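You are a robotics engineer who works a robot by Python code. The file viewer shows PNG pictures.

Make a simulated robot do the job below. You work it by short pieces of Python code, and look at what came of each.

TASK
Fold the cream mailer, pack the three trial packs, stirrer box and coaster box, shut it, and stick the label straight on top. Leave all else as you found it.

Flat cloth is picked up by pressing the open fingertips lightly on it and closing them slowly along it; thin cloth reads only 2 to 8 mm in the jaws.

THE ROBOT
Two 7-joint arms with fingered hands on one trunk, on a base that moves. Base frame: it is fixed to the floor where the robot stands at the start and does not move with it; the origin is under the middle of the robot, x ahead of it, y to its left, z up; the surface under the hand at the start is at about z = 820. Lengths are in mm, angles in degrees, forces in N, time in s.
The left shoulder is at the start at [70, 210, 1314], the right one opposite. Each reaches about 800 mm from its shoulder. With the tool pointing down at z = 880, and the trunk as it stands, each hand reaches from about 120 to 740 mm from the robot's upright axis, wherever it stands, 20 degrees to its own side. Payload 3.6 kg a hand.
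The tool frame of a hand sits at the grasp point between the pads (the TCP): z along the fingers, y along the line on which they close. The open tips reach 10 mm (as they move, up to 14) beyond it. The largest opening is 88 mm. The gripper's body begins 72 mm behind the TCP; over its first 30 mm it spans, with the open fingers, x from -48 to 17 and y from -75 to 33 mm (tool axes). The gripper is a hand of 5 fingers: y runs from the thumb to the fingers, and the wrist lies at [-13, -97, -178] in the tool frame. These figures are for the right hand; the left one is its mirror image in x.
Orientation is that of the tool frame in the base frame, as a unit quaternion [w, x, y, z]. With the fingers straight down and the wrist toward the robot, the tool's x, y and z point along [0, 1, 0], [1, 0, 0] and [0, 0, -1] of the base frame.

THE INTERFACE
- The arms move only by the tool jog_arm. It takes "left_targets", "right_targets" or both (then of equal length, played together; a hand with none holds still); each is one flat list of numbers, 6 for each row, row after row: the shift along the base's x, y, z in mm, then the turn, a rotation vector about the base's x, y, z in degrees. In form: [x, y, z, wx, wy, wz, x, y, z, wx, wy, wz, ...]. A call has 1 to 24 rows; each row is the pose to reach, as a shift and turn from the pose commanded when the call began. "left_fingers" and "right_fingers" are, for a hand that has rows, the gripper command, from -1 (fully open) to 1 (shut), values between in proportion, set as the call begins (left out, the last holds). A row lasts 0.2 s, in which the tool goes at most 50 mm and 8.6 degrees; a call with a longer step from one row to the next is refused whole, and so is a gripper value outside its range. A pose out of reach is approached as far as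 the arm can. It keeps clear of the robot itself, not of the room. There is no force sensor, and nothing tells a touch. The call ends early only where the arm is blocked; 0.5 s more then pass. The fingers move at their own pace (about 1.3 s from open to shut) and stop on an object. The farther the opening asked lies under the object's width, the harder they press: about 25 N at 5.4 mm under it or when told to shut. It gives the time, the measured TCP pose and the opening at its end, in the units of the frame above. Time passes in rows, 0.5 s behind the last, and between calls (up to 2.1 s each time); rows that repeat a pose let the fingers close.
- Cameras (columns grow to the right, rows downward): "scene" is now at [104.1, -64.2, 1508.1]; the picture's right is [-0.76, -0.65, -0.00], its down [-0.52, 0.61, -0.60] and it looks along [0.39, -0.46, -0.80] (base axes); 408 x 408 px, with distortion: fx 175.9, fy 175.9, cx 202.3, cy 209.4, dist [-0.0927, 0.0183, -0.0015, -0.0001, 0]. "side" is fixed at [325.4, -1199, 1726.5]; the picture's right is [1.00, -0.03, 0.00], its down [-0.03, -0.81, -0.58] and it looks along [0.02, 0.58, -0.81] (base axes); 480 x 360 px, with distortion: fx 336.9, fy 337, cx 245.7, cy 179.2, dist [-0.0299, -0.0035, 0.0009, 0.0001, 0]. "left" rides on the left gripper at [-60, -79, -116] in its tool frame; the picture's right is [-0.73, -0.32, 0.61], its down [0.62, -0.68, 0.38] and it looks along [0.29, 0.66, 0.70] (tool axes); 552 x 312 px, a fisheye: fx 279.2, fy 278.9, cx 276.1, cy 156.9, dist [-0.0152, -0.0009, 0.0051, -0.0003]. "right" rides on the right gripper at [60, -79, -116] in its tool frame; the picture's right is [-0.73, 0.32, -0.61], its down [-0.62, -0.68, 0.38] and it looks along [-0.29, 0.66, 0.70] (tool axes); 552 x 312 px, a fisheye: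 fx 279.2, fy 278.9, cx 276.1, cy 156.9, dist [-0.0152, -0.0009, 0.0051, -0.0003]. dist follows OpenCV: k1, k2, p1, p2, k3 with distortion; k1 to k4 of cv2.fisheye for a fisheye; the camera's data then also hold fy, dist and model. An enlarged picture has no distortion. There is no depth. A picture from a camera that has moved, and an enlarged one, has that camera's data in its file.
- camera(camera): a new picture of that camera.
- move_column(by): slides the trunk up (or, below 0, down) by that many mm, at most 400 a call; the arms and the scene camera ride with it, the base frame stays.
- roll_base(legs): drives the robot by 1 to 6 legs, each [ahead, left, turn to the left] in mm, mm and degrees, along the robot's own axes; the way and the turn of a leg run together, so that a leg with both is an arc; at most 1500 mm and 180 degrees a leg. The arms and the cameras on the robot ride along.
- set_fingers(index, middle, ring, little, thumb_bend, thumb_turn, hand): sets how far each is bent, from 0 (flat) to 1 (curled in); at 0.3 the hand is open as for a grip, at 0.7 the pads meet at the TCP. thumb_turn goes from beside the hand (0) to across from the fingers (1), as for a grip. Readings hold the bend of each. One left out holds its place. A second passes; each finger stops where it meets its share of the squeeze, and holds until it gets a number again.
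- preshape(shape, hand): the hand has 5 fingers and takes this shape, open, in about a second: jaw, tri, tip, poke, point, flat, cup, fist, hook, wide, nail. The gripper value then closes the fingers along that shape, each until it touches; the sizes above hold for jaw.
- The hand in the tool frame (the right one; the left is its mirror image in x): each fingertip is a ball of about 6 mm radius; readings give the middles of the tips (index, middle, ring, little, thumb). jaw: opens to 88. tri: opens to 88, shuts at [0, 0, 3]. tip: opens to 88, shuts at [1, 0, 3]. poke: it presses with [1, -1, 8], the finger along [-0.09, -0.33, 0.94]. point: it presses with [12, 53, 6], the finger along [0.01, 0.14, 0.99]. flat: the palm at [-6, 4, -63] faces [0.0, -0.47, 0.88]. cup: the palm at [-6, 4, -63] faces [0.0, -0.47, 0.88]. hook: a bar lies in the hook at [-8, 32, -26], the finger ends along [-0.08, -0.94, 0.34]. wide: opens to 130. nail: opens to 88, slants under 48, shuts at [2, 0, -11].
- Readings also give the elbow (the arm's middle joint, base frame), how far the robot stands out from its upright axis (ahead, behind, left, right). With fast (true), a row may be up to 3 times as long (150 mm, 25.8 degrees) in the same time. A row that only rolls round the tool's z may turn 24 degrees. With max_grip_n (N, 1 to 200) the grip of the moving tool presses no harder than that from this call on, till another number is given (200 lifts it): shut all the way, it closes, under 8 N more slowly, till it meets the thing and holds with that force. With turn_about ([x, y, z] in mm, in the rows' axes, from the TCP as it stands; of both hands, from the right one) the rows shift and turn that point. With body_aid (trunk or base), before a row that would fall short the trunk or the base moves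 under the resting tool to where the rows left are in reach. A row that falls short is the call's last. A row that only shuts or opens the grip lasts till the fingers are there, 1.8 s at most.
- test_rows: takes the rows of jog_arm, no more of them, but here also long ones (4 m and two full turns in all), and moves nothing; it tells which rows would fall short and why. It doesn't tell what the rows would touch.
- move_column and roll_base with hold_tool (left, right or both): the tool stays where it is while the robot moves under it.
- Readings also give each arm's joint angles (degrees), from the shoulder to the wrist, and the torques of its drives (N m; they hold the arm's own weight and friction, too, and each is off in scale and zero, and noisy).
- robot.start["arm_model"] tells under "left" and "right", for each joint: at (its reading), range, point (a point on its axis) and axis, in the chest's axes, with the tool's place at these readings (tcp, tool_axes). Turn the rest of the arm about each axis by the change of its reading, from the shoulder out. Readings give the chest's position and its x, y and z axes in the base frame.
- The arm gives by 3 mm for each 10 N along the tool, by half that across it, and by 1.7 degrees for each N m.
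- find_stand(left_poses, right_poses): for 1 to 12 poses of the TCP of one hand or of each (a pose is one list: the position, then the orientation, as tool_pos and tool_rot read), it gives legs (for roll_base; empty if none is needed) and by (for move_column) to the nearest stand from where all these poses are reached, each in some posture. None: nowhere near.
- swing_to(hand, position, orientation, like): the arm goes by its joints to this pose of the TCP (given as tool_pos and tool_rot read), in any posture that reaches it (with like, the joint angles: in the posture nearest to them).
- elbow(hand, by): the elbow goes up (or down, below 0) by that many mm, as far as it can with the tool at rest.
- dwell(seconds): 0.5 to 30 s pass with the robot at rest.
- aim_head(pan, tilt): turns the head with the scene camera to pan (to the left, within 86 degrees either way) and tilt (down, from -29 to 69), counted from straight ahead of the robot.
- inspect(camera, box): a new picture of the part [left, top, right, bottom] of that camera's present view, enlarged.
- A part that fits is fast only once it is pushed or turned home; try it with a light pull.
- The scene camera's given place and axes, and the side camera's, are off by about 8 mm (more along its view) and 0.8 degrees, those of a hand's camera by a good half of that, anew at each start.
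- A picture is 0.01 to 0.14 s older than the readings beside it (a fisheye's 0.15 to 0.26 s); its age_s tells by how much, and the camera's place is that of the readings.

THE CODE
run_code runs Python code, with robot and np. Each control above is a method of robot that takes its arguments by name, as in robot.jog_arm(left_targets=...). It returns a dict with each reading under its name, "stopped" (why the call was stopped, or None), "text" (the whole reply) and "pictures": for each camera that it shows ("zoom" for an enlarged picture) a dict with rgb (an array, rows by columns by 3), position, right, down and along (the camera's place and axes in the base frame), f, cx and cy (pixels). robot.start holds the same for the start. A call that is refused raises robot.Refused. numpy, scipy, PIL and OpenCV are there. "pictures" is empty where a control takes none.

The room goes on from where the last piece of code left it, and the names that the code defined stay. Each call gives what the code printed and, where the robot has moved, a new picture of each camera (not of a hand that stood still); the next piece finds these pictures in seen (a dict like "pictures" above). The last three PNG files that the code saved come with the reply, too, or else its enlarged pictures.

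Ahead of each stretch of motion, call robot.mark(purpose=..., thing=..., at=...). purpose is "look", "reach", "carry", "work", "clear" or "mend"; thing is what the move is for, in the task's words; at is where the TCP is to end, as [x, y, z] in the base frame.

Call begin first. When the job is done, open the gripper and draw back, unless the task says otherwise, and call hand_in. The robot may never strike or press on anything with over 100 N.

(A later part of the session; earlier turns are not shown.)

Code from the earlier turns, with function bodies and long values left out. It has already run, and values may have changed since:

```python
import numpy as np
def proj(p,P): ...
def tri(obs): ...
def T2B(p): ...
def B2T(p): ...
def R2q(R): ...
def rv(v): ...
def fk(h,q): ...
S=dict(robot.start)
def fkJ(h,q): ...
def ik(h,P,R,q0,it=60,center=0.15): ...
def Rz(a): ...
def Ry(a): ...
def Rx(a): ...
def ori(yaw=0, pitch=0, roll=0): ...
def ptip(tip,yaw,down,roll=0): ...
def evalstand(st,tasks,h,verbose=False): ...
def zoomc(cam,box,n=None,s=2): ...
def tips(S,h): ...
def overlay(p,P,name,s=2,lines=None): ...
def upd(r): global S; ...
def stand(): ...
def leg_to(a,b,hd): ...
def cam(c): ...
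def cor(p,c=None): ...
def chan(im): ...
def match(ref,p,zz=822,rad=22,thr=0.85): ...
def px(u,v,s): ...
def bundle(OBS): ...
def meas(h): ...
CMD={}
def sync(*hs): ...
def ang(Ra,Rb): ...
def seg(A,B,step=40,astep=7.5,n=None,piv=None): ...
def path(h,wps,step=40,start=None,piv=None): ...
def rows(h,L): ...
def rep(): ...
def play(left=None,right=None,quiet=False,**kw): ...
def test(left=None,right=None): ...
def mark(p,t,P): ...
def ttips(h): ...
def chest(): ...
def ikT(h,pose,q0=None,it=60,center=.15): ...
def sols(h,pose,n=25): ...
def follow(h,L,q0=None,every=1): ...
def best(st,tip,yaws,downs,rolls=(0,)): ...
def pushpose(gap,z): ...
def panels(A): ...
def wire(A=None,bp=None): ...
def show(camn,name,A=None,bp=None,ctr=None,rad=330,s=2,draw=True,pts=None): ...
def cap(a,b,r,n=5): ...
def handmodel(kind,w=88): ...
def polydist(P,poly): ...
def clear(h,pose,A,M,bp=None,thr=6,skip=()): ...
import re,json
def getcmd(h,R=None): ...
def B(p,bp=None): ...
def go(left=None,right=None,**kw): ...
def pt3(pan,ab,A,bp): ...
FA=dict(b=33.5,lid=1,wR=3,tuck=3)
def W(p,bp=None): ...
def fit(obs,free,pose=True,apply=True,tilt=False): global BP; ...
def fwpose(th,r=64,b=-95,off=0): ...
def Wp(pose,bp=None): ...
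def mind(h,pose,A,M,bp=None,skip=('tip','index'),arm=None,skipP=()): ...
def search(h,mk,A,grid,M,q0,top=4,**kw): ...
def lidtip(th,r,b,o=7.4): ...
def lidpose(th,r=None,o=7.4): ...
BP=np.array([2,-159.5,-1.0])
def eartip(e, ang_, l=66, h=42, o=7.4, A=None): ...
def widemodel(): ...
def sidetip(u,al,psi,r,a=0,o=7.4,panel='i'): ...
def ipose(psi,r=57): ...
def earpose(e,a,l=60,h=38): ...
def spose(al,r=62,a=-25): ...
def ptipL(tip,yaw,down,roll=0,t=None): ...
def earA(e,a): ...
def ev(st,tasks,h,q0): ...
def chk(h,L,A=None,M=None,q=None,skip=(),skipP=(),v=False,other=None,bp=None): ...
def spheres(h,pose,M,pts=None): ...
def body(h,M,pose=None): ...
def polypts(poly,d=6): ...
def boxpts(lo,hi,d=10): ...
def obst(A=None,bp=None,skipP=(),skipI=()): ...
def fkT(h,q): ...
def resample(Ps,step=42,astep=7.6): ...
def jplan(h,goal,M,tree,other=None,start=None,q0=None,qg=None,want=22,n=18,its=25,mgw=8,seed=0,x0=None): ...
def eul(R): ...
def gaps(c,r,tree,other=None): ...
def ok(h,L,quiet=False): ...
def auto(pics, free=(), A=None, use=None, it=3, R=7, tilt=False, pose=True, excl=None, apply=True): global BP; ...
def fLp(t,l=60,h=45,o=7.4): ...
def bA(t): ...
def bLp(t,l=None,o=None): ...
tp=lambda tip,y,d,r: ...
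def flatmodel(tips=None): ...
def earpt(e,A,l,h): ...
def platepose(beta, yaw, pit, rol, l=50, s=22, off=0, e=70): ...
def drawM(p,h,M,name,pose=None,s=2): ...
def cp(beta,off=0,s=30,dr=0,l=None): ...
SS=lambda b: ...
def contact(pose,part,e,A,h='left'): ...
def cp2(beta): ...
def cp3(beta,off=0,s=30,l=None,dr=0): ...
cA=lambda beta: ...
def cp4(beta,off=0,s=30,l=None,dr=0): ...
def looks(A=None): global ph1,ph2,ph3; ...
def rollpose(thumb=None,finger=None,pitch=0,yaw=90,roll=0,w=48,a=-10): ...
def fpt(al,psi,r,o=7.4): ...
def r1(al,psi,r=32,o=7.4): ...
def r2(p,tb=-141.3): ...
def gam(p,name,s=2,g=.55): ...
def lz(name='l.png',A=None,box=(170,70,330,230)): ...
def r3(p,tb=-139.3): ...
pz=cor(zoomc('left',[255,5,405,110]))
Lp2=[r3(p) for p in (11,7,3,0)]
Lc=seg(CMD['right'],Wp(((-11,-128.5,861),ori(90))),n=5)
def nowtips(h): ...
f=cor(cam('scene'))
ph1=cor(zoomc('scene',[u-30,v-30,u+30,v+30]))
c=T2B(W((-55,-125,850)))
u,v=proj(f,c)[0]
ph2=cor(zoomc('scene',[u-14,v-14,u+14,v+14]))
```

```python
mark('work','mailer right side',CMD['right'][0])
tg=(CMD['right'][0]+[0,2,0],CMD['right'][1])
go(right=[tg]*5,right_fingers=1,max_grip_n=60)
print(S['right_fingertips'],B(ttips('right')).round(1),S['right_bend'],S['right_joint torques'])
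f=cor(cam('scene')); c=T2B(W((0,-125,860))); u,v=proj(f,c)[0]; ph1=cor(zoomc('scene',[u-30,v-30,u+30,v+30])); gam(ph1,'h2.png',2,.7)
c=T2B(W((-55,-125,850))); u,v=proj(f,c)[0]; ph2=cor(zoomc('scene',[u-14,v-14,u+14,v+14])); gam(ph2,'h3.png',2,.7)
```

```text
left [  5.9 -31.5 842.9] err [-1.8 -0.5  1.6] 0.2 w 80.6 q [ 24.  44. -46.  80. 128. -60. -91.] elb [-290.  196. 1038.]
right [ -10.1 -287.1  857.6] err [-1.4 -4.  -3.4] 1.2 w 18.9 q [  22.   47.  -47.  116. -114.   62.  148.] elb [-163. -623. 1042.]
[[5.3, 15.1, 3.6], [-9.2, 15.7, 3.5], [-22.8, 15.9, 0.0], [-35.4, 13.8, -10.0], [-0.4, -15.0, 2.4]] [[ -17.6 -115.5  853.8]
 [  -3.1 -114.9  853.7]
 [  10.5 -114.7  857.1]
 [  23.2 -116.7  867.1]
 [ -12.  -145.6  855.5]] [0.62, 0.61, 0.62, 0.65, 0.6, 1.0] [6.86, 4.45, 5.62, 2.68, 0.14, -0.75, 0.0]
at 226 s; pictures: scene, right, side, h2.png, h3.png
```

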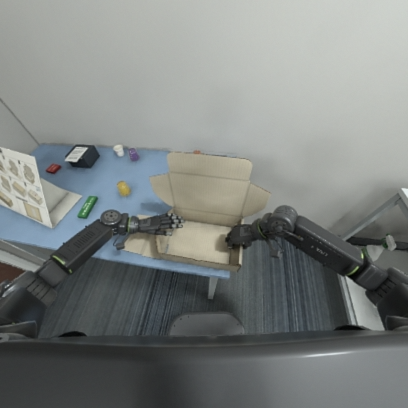

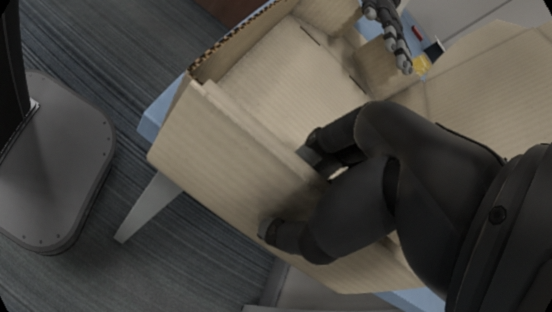

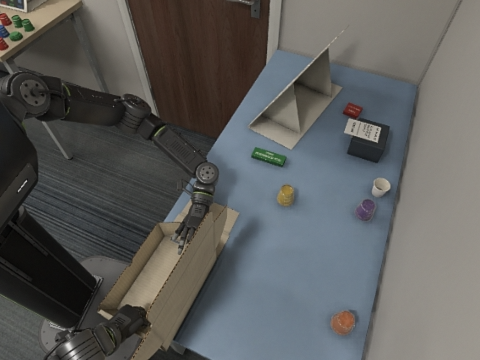

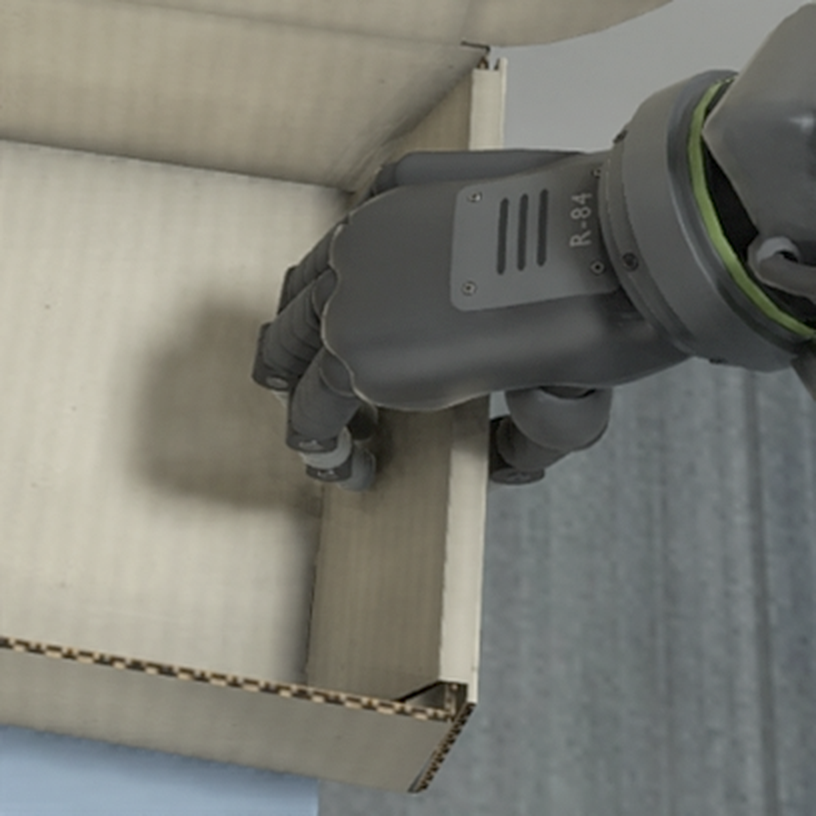

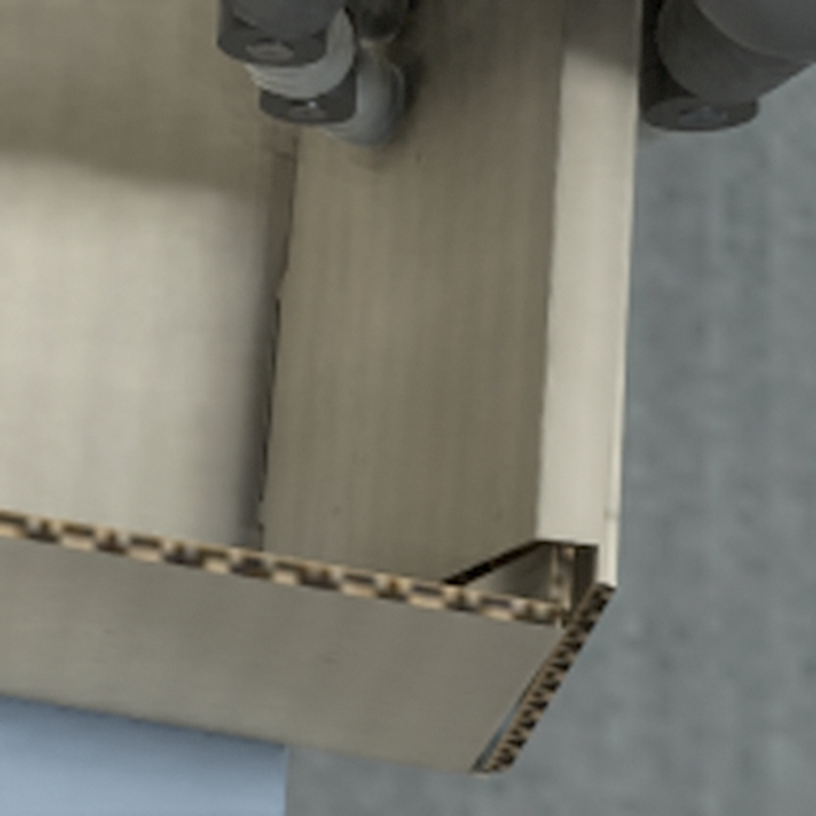

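```python
upd(robot.dwell(seconds=2.0)); rep()
print(S['right_fingertips'],B(ttips('right')).round(1),S['right_bend'],S['right_joint torques'])
f=cor(cam('scene')); c=T2B(W((0,-125,860))); u,v=proj(f,c)[0]; ph1=cor(zoomc('scene',[u-30,v-30,u+30,v+30])); gam(ph1,'h2.png',2,.7)
c=T2B(W((-55,-125,850))); u,v=proj(f,c)[0]; ph2=cor(zoomc('scene',[u-14,v-14,u+14,v+14])); gam(ph2,'h3.png',2,.7)
```

```text
left [  7.3 -31.1 842.3] err [-0.4 -0.1  1. ] 0.2 w 80.6 q [ 24.  44. -46.  80. 128. -60. -90.] elb [-290.  196. 1038.]
right [ -10.1 -287.2  857.5] err [-1.4 -4.1 -3.5] 1.1 w 19.1 q [  22.   47.  -47.  116. -114.   62.  148.] elb [-163. -623. 1042.]
[[4.3, 15.4, 3.1], [-9.2, 15.7, 3.5], [-22.9, 14.4, 0.3], [-35.4, 13.8, -10.0], [-0.4, -15.0, 2.4]] [[ -16.7 -115.3  854.2]
 [  -3.2 -115.   853.7]
 [  10.5 -116.2  856.8]
 [  23.1 -116.7  867. ]
 [ -12.  -145.7  855.3]] [0.62, 0.61, 0.62, 0.65, 0.6, 1.0] [7.2, 3.89, 5.99, 2.82, 0.01, -0.85, 0.0]
at 229 s; pictures: scene, side, h2.png, h3.png
```

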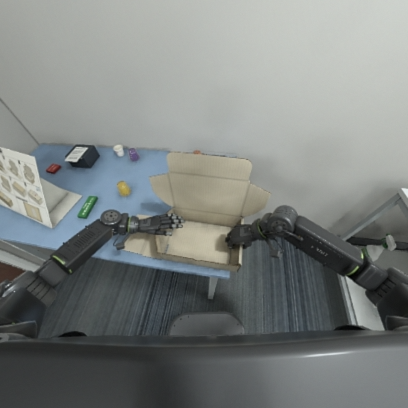

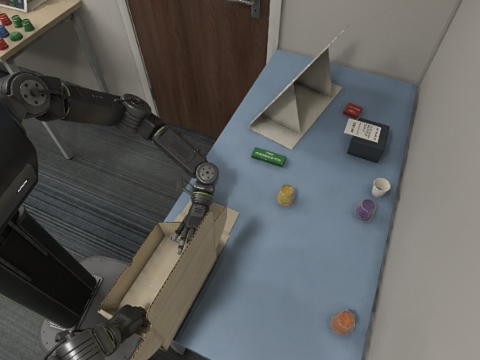

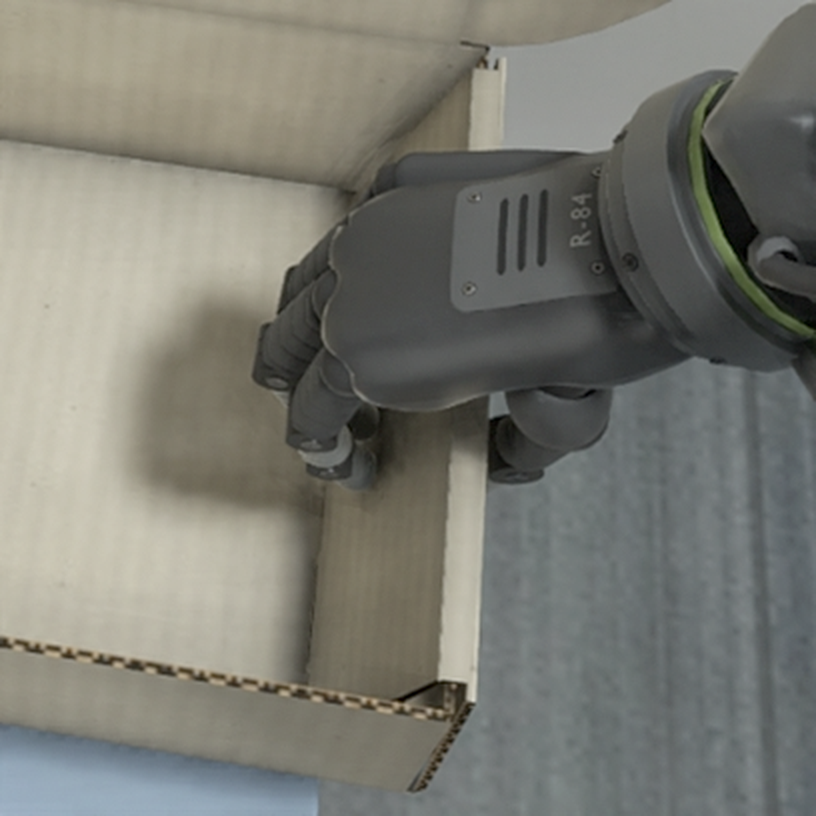

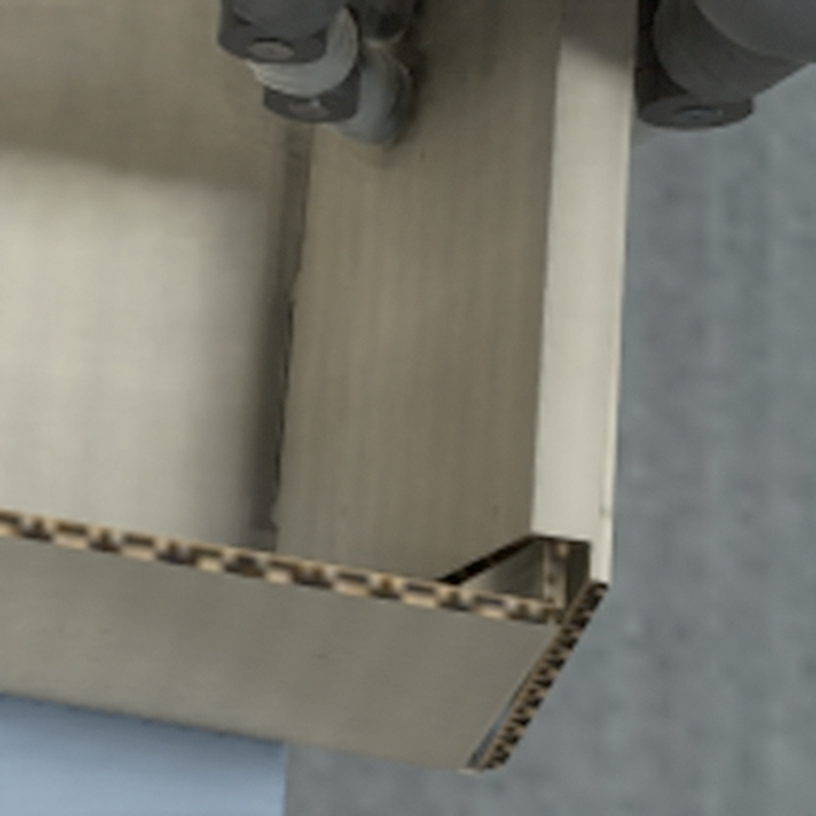

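```python
P0,R0=CMD['right']; piv=W((-12,-142,858)); Rq=Rz(BP[2])@Rx(8)@Rz(-BP[2])
tg=(piv+Rq@(P0-piv),Rq@R0); print(eul(tg[1]))
L=seg(CMD['right'],tg,n=3)
mark('work','mailer right side',tg[0]); go(right=L+[tg]*4,right_fingers=1,max_grip_n=200)
print(S['right_fingertips'],B(ttips('right')).round(1),S['right_bend'],S['right_joint torques'])
def lr():
    global ph1,ph2
    f=cor(cam('scene')); c=T2B(W((0,-125,860))); u,v=proj(f,c)[0]; ph1=cor(zoomc('scene',[u-30,v-30,u+30,v+30])); gam(ph1,'h2.png',2,.7)
    c=T2B(W((-55,-125,850))); u,v=proj(f,c)[0]; ph2=cor(zoomc('scene',[u-14,v-14,u+14,v+14])); gam(ph2,'h3.png',2,.7)
lr()
```

```text
[88.  8.  0.]
left [  7.5 -31.3 843.1] err [-0.2 -0.4  1.8] 0.2 w 80.6 q [ 24.  44. -46.  80. 128. -60. -90.] elb [-287.  197. 1035.]
right [ -10.3 -285.4  858.5] err [-1.6 -1.8 -4.6] 1.4 w 11.3 q [  17.   49.  -44.  115. -107.   54.  140.] elb [-180. -635. 1042.]
[[5.4, 9.1, 2.2], [-9.5, 9.6, 2.4], [-23.6, 11.0, -0.6], [-35.0, 12.1, -11.2], [-0.5, -5.8, 0.4]] [[ -18.  -119.6  857.4]
 [  -3.2 -119.   857.2]
 [  11.  -117.9  860.3]
 [  22.4 -118.   870.9]
 [ -12.1 -134.6  857.4]] [0.69, 0.67, 0.67, 0.67, 0.65, 1.0] [7.48, 5.23, 6.7, 3.41, 0.37, -0.67, -0.01]
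at 231 s; pictures: scene, right, side, h2.png, h3.png
```

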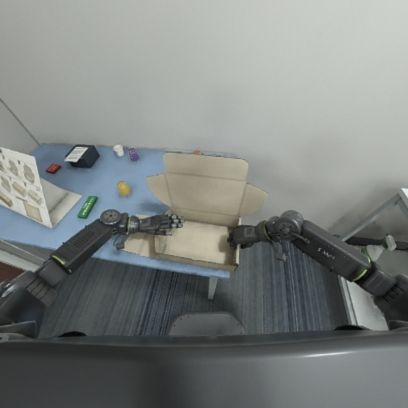

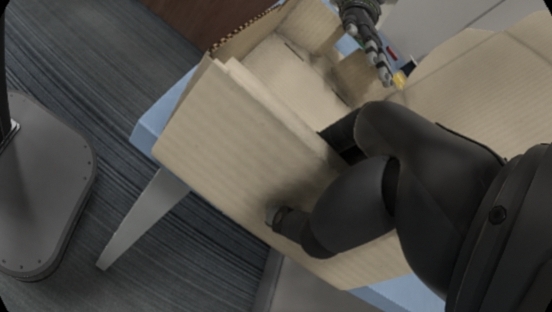

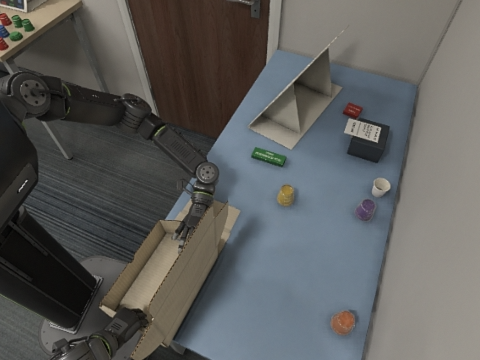

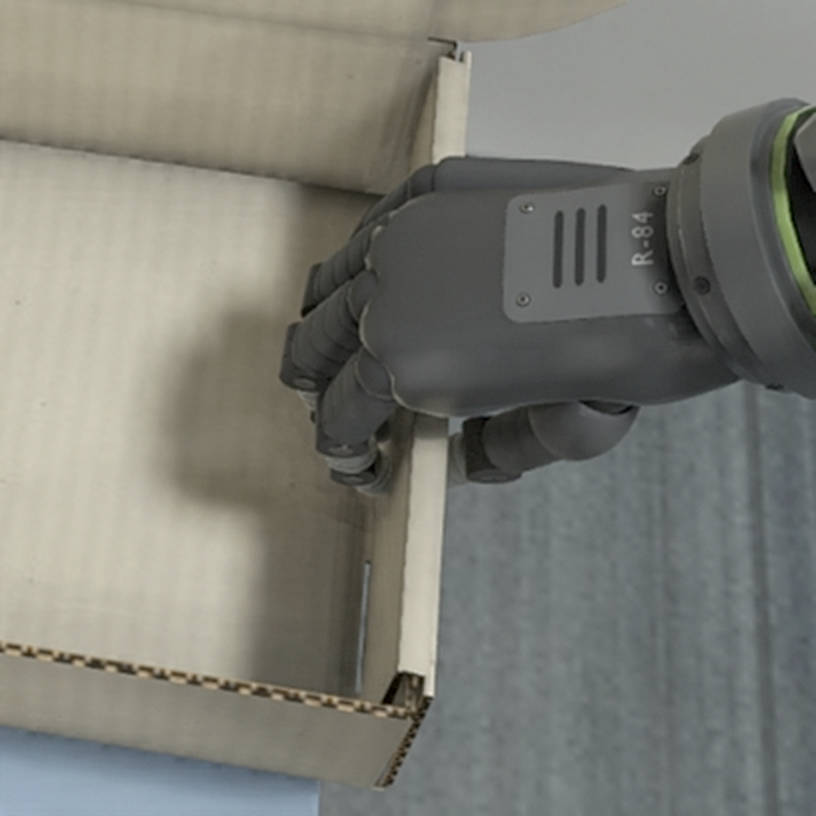

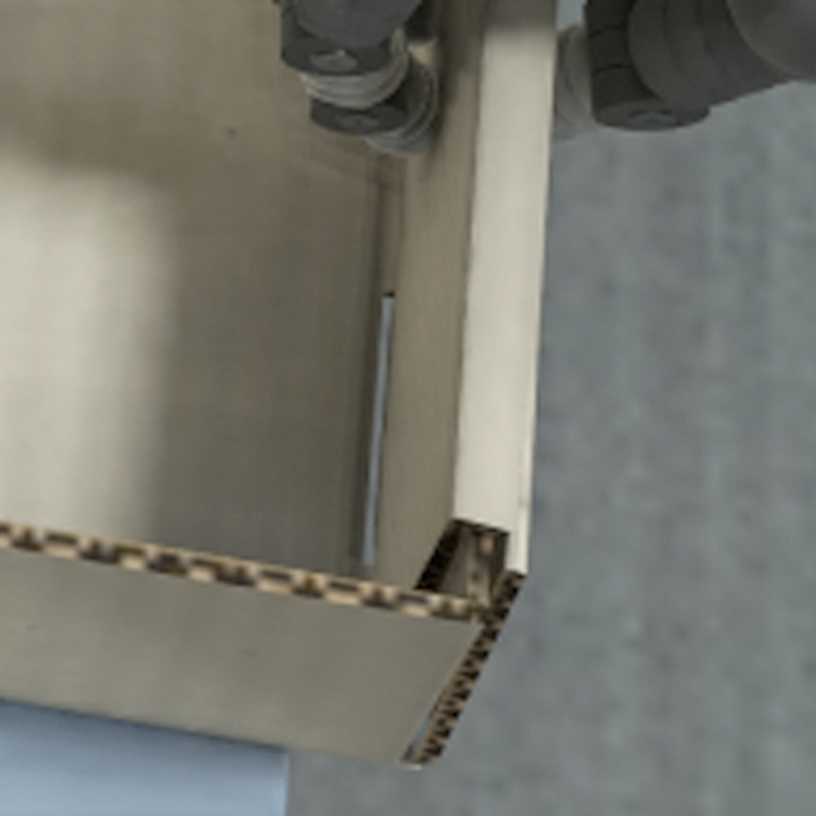

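```python
P0,R0=CMD['right']; piv=W((-12,-130,861)); Rq=Rz(BP[2])@Rx(-10)@Rz(-BP[2])
tg=(piv+Rq@(P0-piv)+[0,0,-1.5],Rq@R0); print(eul(tg[1]))
L=seg(CMD['right'],tg,n=3)
mark('work','mailer right side',tg[0]); go(right=L+[tg]*1)
print(S['right_fingertips'],B(ttips('right')).round(1),S['right_bend'],S['right_joint torques'])
lr(); p3=cor(zoomc('right',[130,30,330,260])); gam(p3,'r.png',2,.8)
```

```text
[88. -2.  0.]
left [  6.8 -31.2 842.2] err [-0.9 -0.3  0.9] 0.2 w 80.6 q [ 24.  44. -46.  80. 128. -60. -90.] elb [-287.  197. 1035.]
right [  -9.6 -285.3  857.4] err [-0.9 -2.  -3.7] 1.4 w 7.8 q [  22.   46.  -48.  116. -117.   64.  150.] elb [-161. -616. 1040.]
[[1.8, 8.8, 2.1], [-10.6, 9.7, 3.4], [-22.2, 9.7, -0.3], [-35.4, 10.8, -11.5], [-1.5, -6.5, 1.2]] [[ -13.7 -120.1  854.8]
 [  -1.3 -119.3  853.4]
 [  10.3 -119.1  857. ]
 [  23.6 -117.3  868. ]
 [ -10.4 -135.3  856.6]] [0.69, 0.67, 0.68, 0.68, 0.67, 1.0] [8.04, 4.52, 6.59, 2.26, 0.03, -0.4, -0.04]
at 233 s; pictures: scene, right, side, h2.png, h3.png, r.png
```

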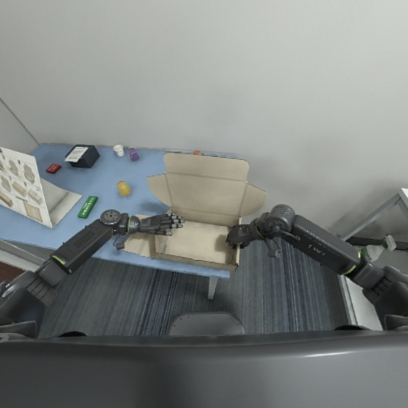

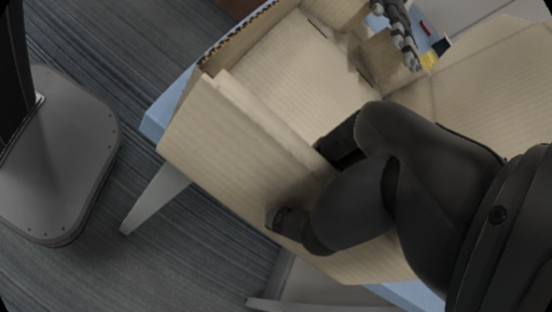

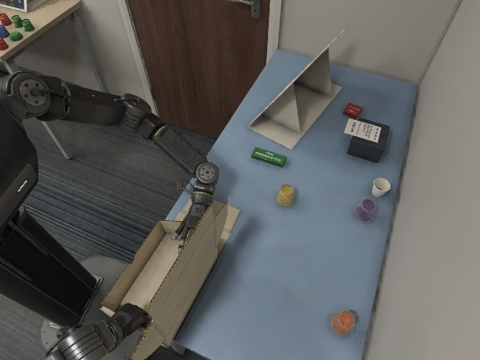

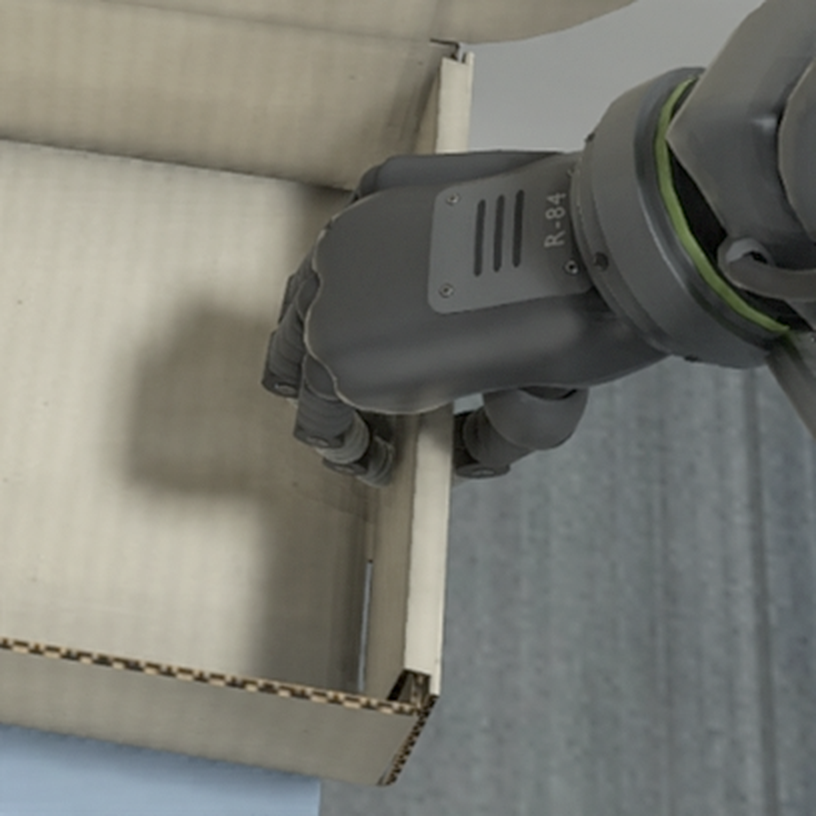

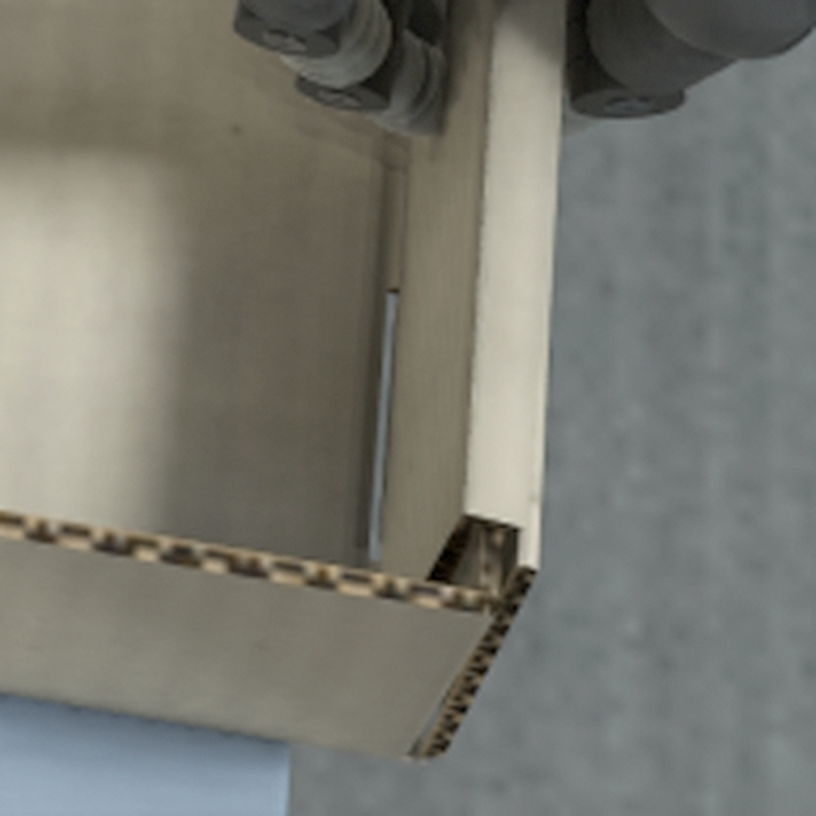

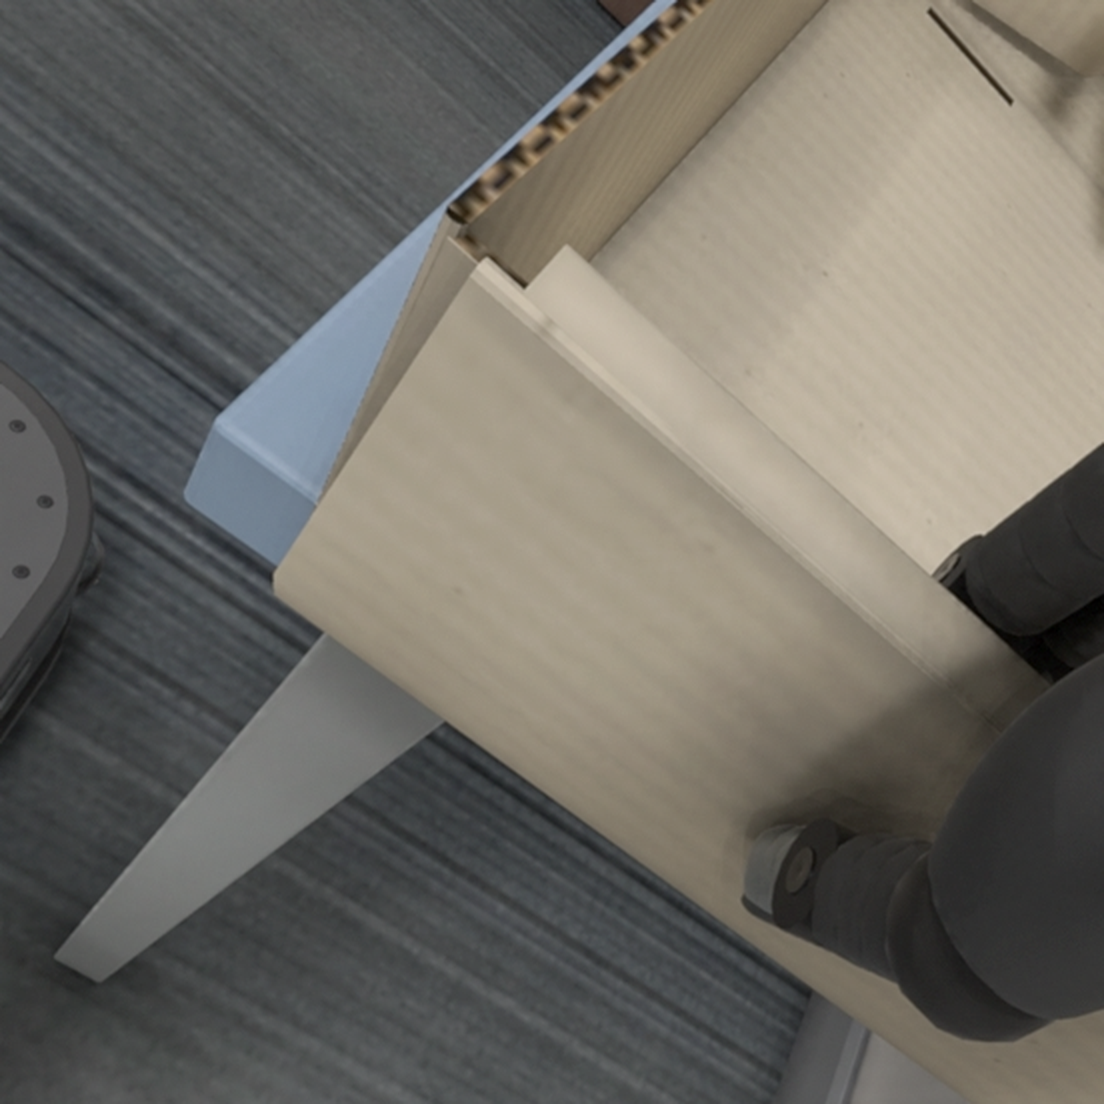

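```python
def T3(*obs):
    X,e=tri([(p,*px(u,v,s)) for p,s,u,v in obs]); return B2T(X),e
for n,a,b in (('spine in',(568,245),(468,515)),('spine out',(527,288),(520,528)),('side top',(482,260),(533,568)),('wall top',(455,213),(493,600)),('side bottom',(274,580),(432,758))):
    X,e=T3((p3,2,*a),(ph2,2,*b)); print(n,B(X).round(1),e)
f=cor(cam('scene')); c=T2B(W((80,-125,895))); u,v=proj(f,c)[0]; ph4=cor(zoomc('scene',[u-8,v-8,u+8,v+8])); gam(ph4,'h1.png',2,.7)
c=T2B(W((-50,-125,835))); u,v=proj(f,c)[0]; ph5=cor(zoomc('scene',[u-9,v-9,u+9,v+9])); gam(ph5,'h2.png',2,.6)
pz=cor(zoomc('left',[255,5,405,110])); gam(pz,'h3.png',2,.7)
```

```text
spine in [ -84.5 -124.   903.1] [0.1, 0.1]
spine out [ -84.5 -129.9  901.6] [0.0, 0.0]
side top [ -88.7 -131.5  902.1] [0.1, 0.1]
wall top [ -92.9 -127.7  900.6] [0.4, 0.4]
side bottom [ -88.2 -131.2  825. ] [0.1, 0.1]
at 233 s; pictures: h1.png, h2.png, h3.png
```

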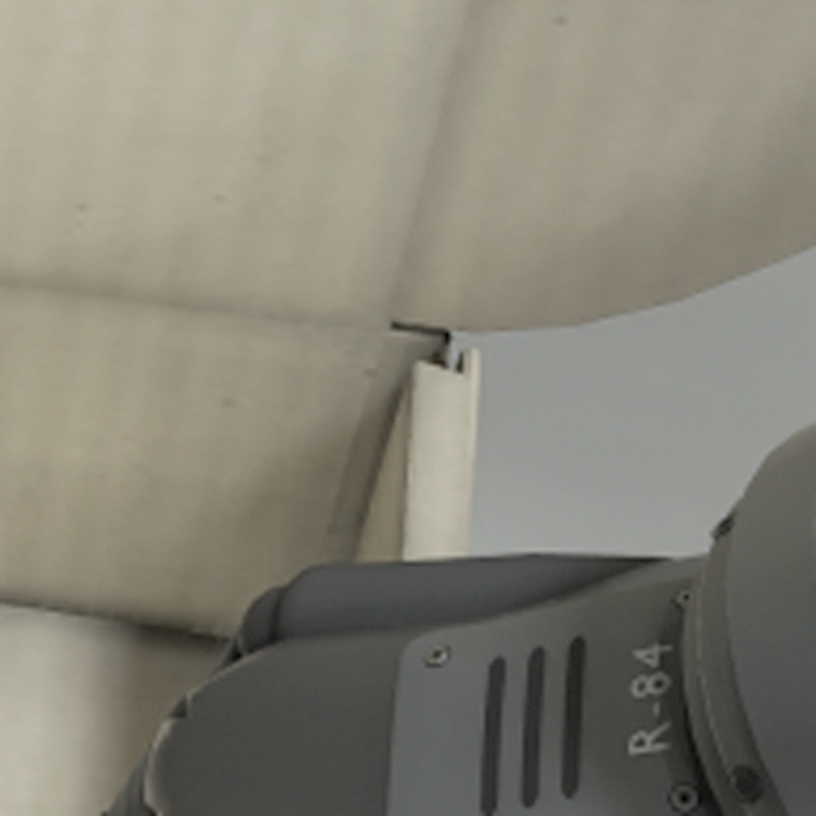

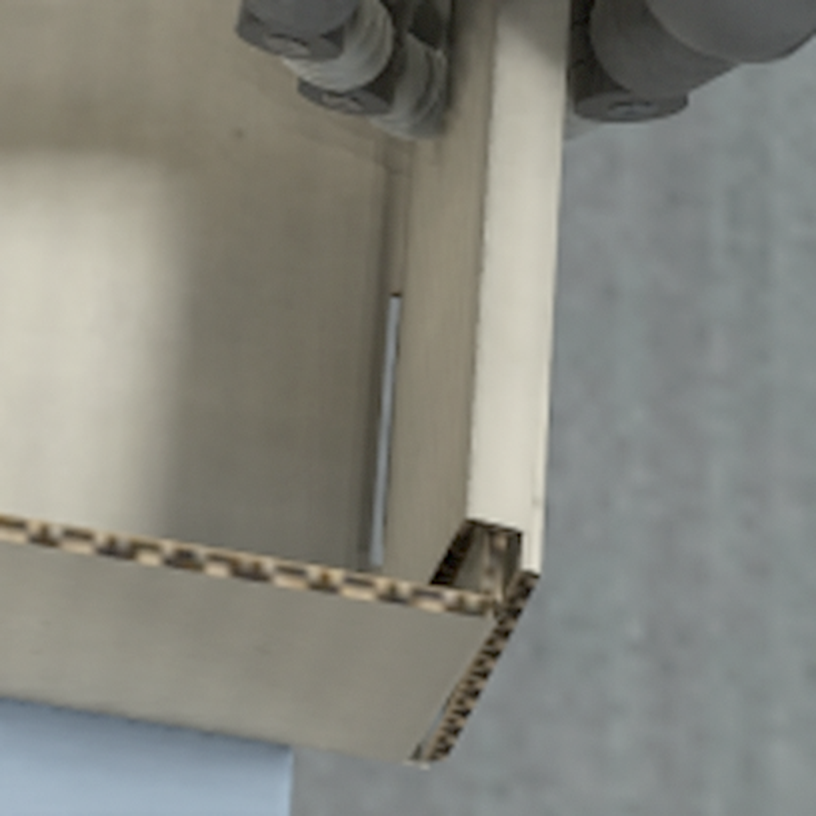

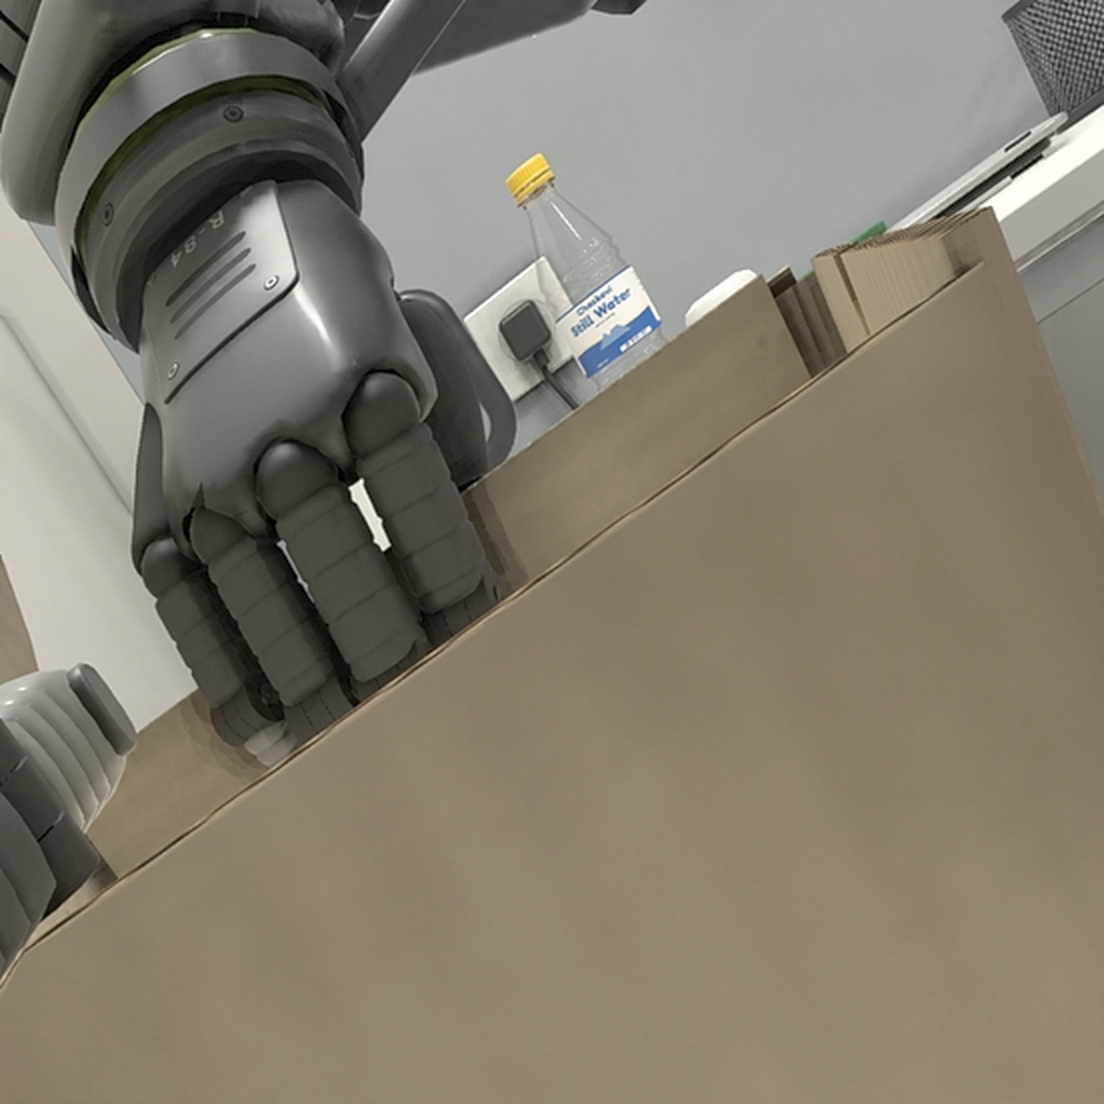

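```python
mark('work','mailer right side',CMD['right'][0])
go(right=[CMD['right']],right_fingers=1-2*24/88)
print(S['right_fingertips'],B(ttips('right')).round(1))
lr(); p3=cor(zoomc('right',[130,30,330,260])); gam(p3,'r.png',2,.8)
```

```text
left [  7.  -31.4 841.7] err [-0.7 -0.5  0.4] 0.3 w 80.6 q [ 24.  44. -46.  80. 128. -60. -90.] elb [-287.  197. 1035.]
right [  -9.9 -284.   857.7] err [-1.3 -0.7 -3.4] 1.5 w 22.7 q [  22.   46.  -48.  116. -117.   64.  150.] elb [-161. -616. 1040.]
[[5.1, 18.1, 4.0], [-8.5, 17.7, 3.0], [-22.5, 17.5, 0.4], [-35.6, 20.3, -9.9], [-0.2, -17.9, 3.0]] [[ -17.4 -109.6  852.6]
 [  -3.8 -110.   853.6]
 [  10.2 -110.1  856.1]
 [  23.4 -106.7  866.1]
 [ -12.2 -145.5  855.8]]
at 234 s; pictures: scene, right, side, h2.png, h3.png, r.png
```

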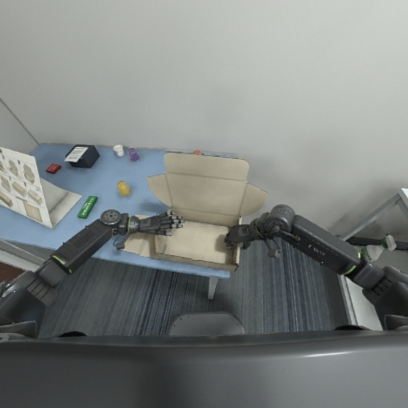

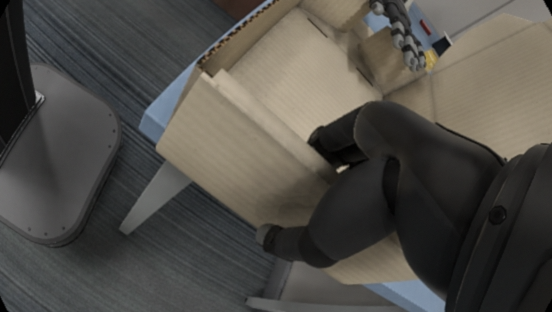

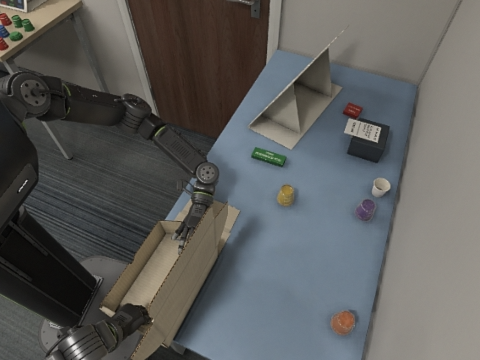

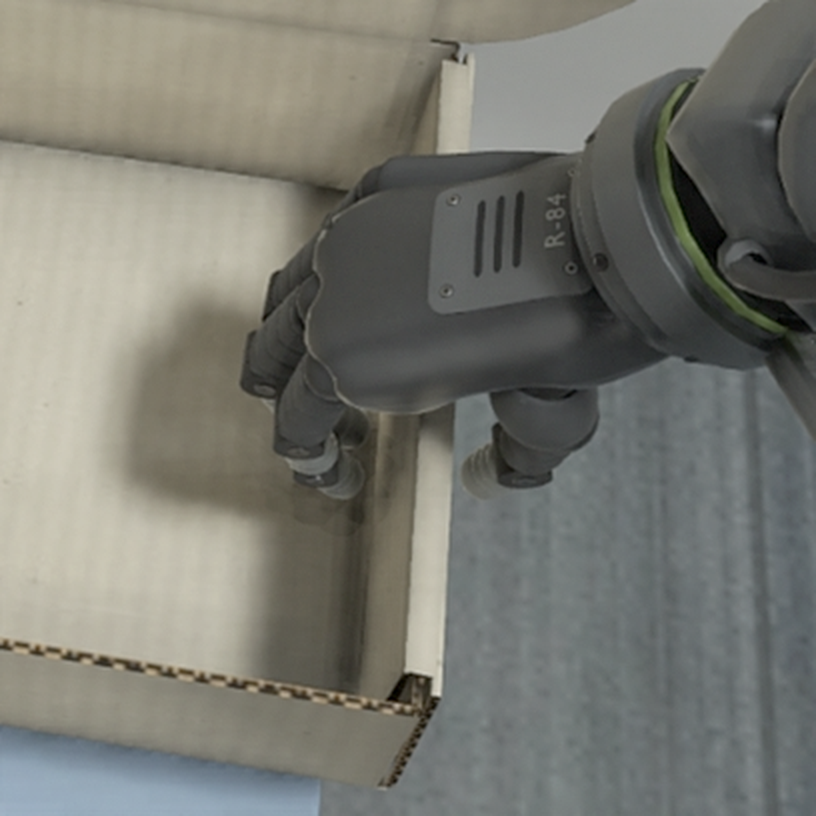

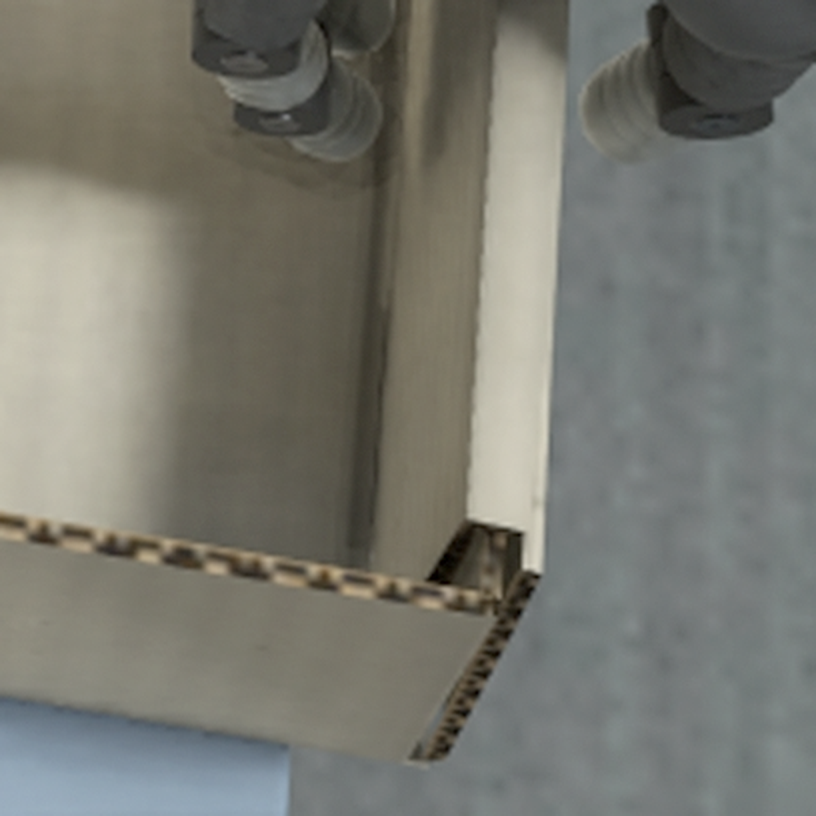

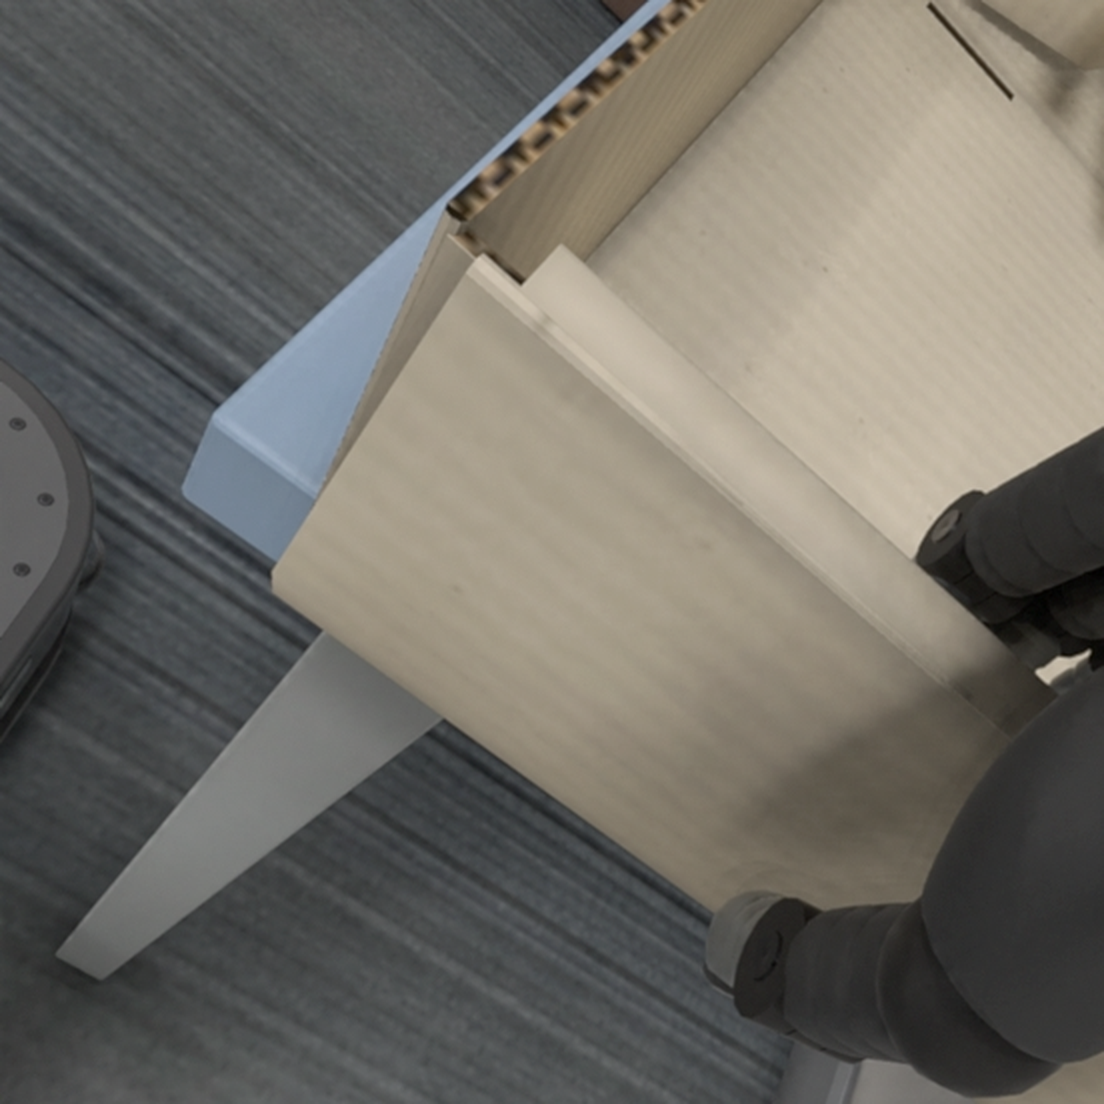

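```python
FA.update(sR=90,iR=180,fR=90,bR=90)
p1=show('scene','s.png',rad=250,s=3); p2=show('side','d.png',rad=300,s=3)
```

```text
at 234 s; pictures: s.png, d.png
```

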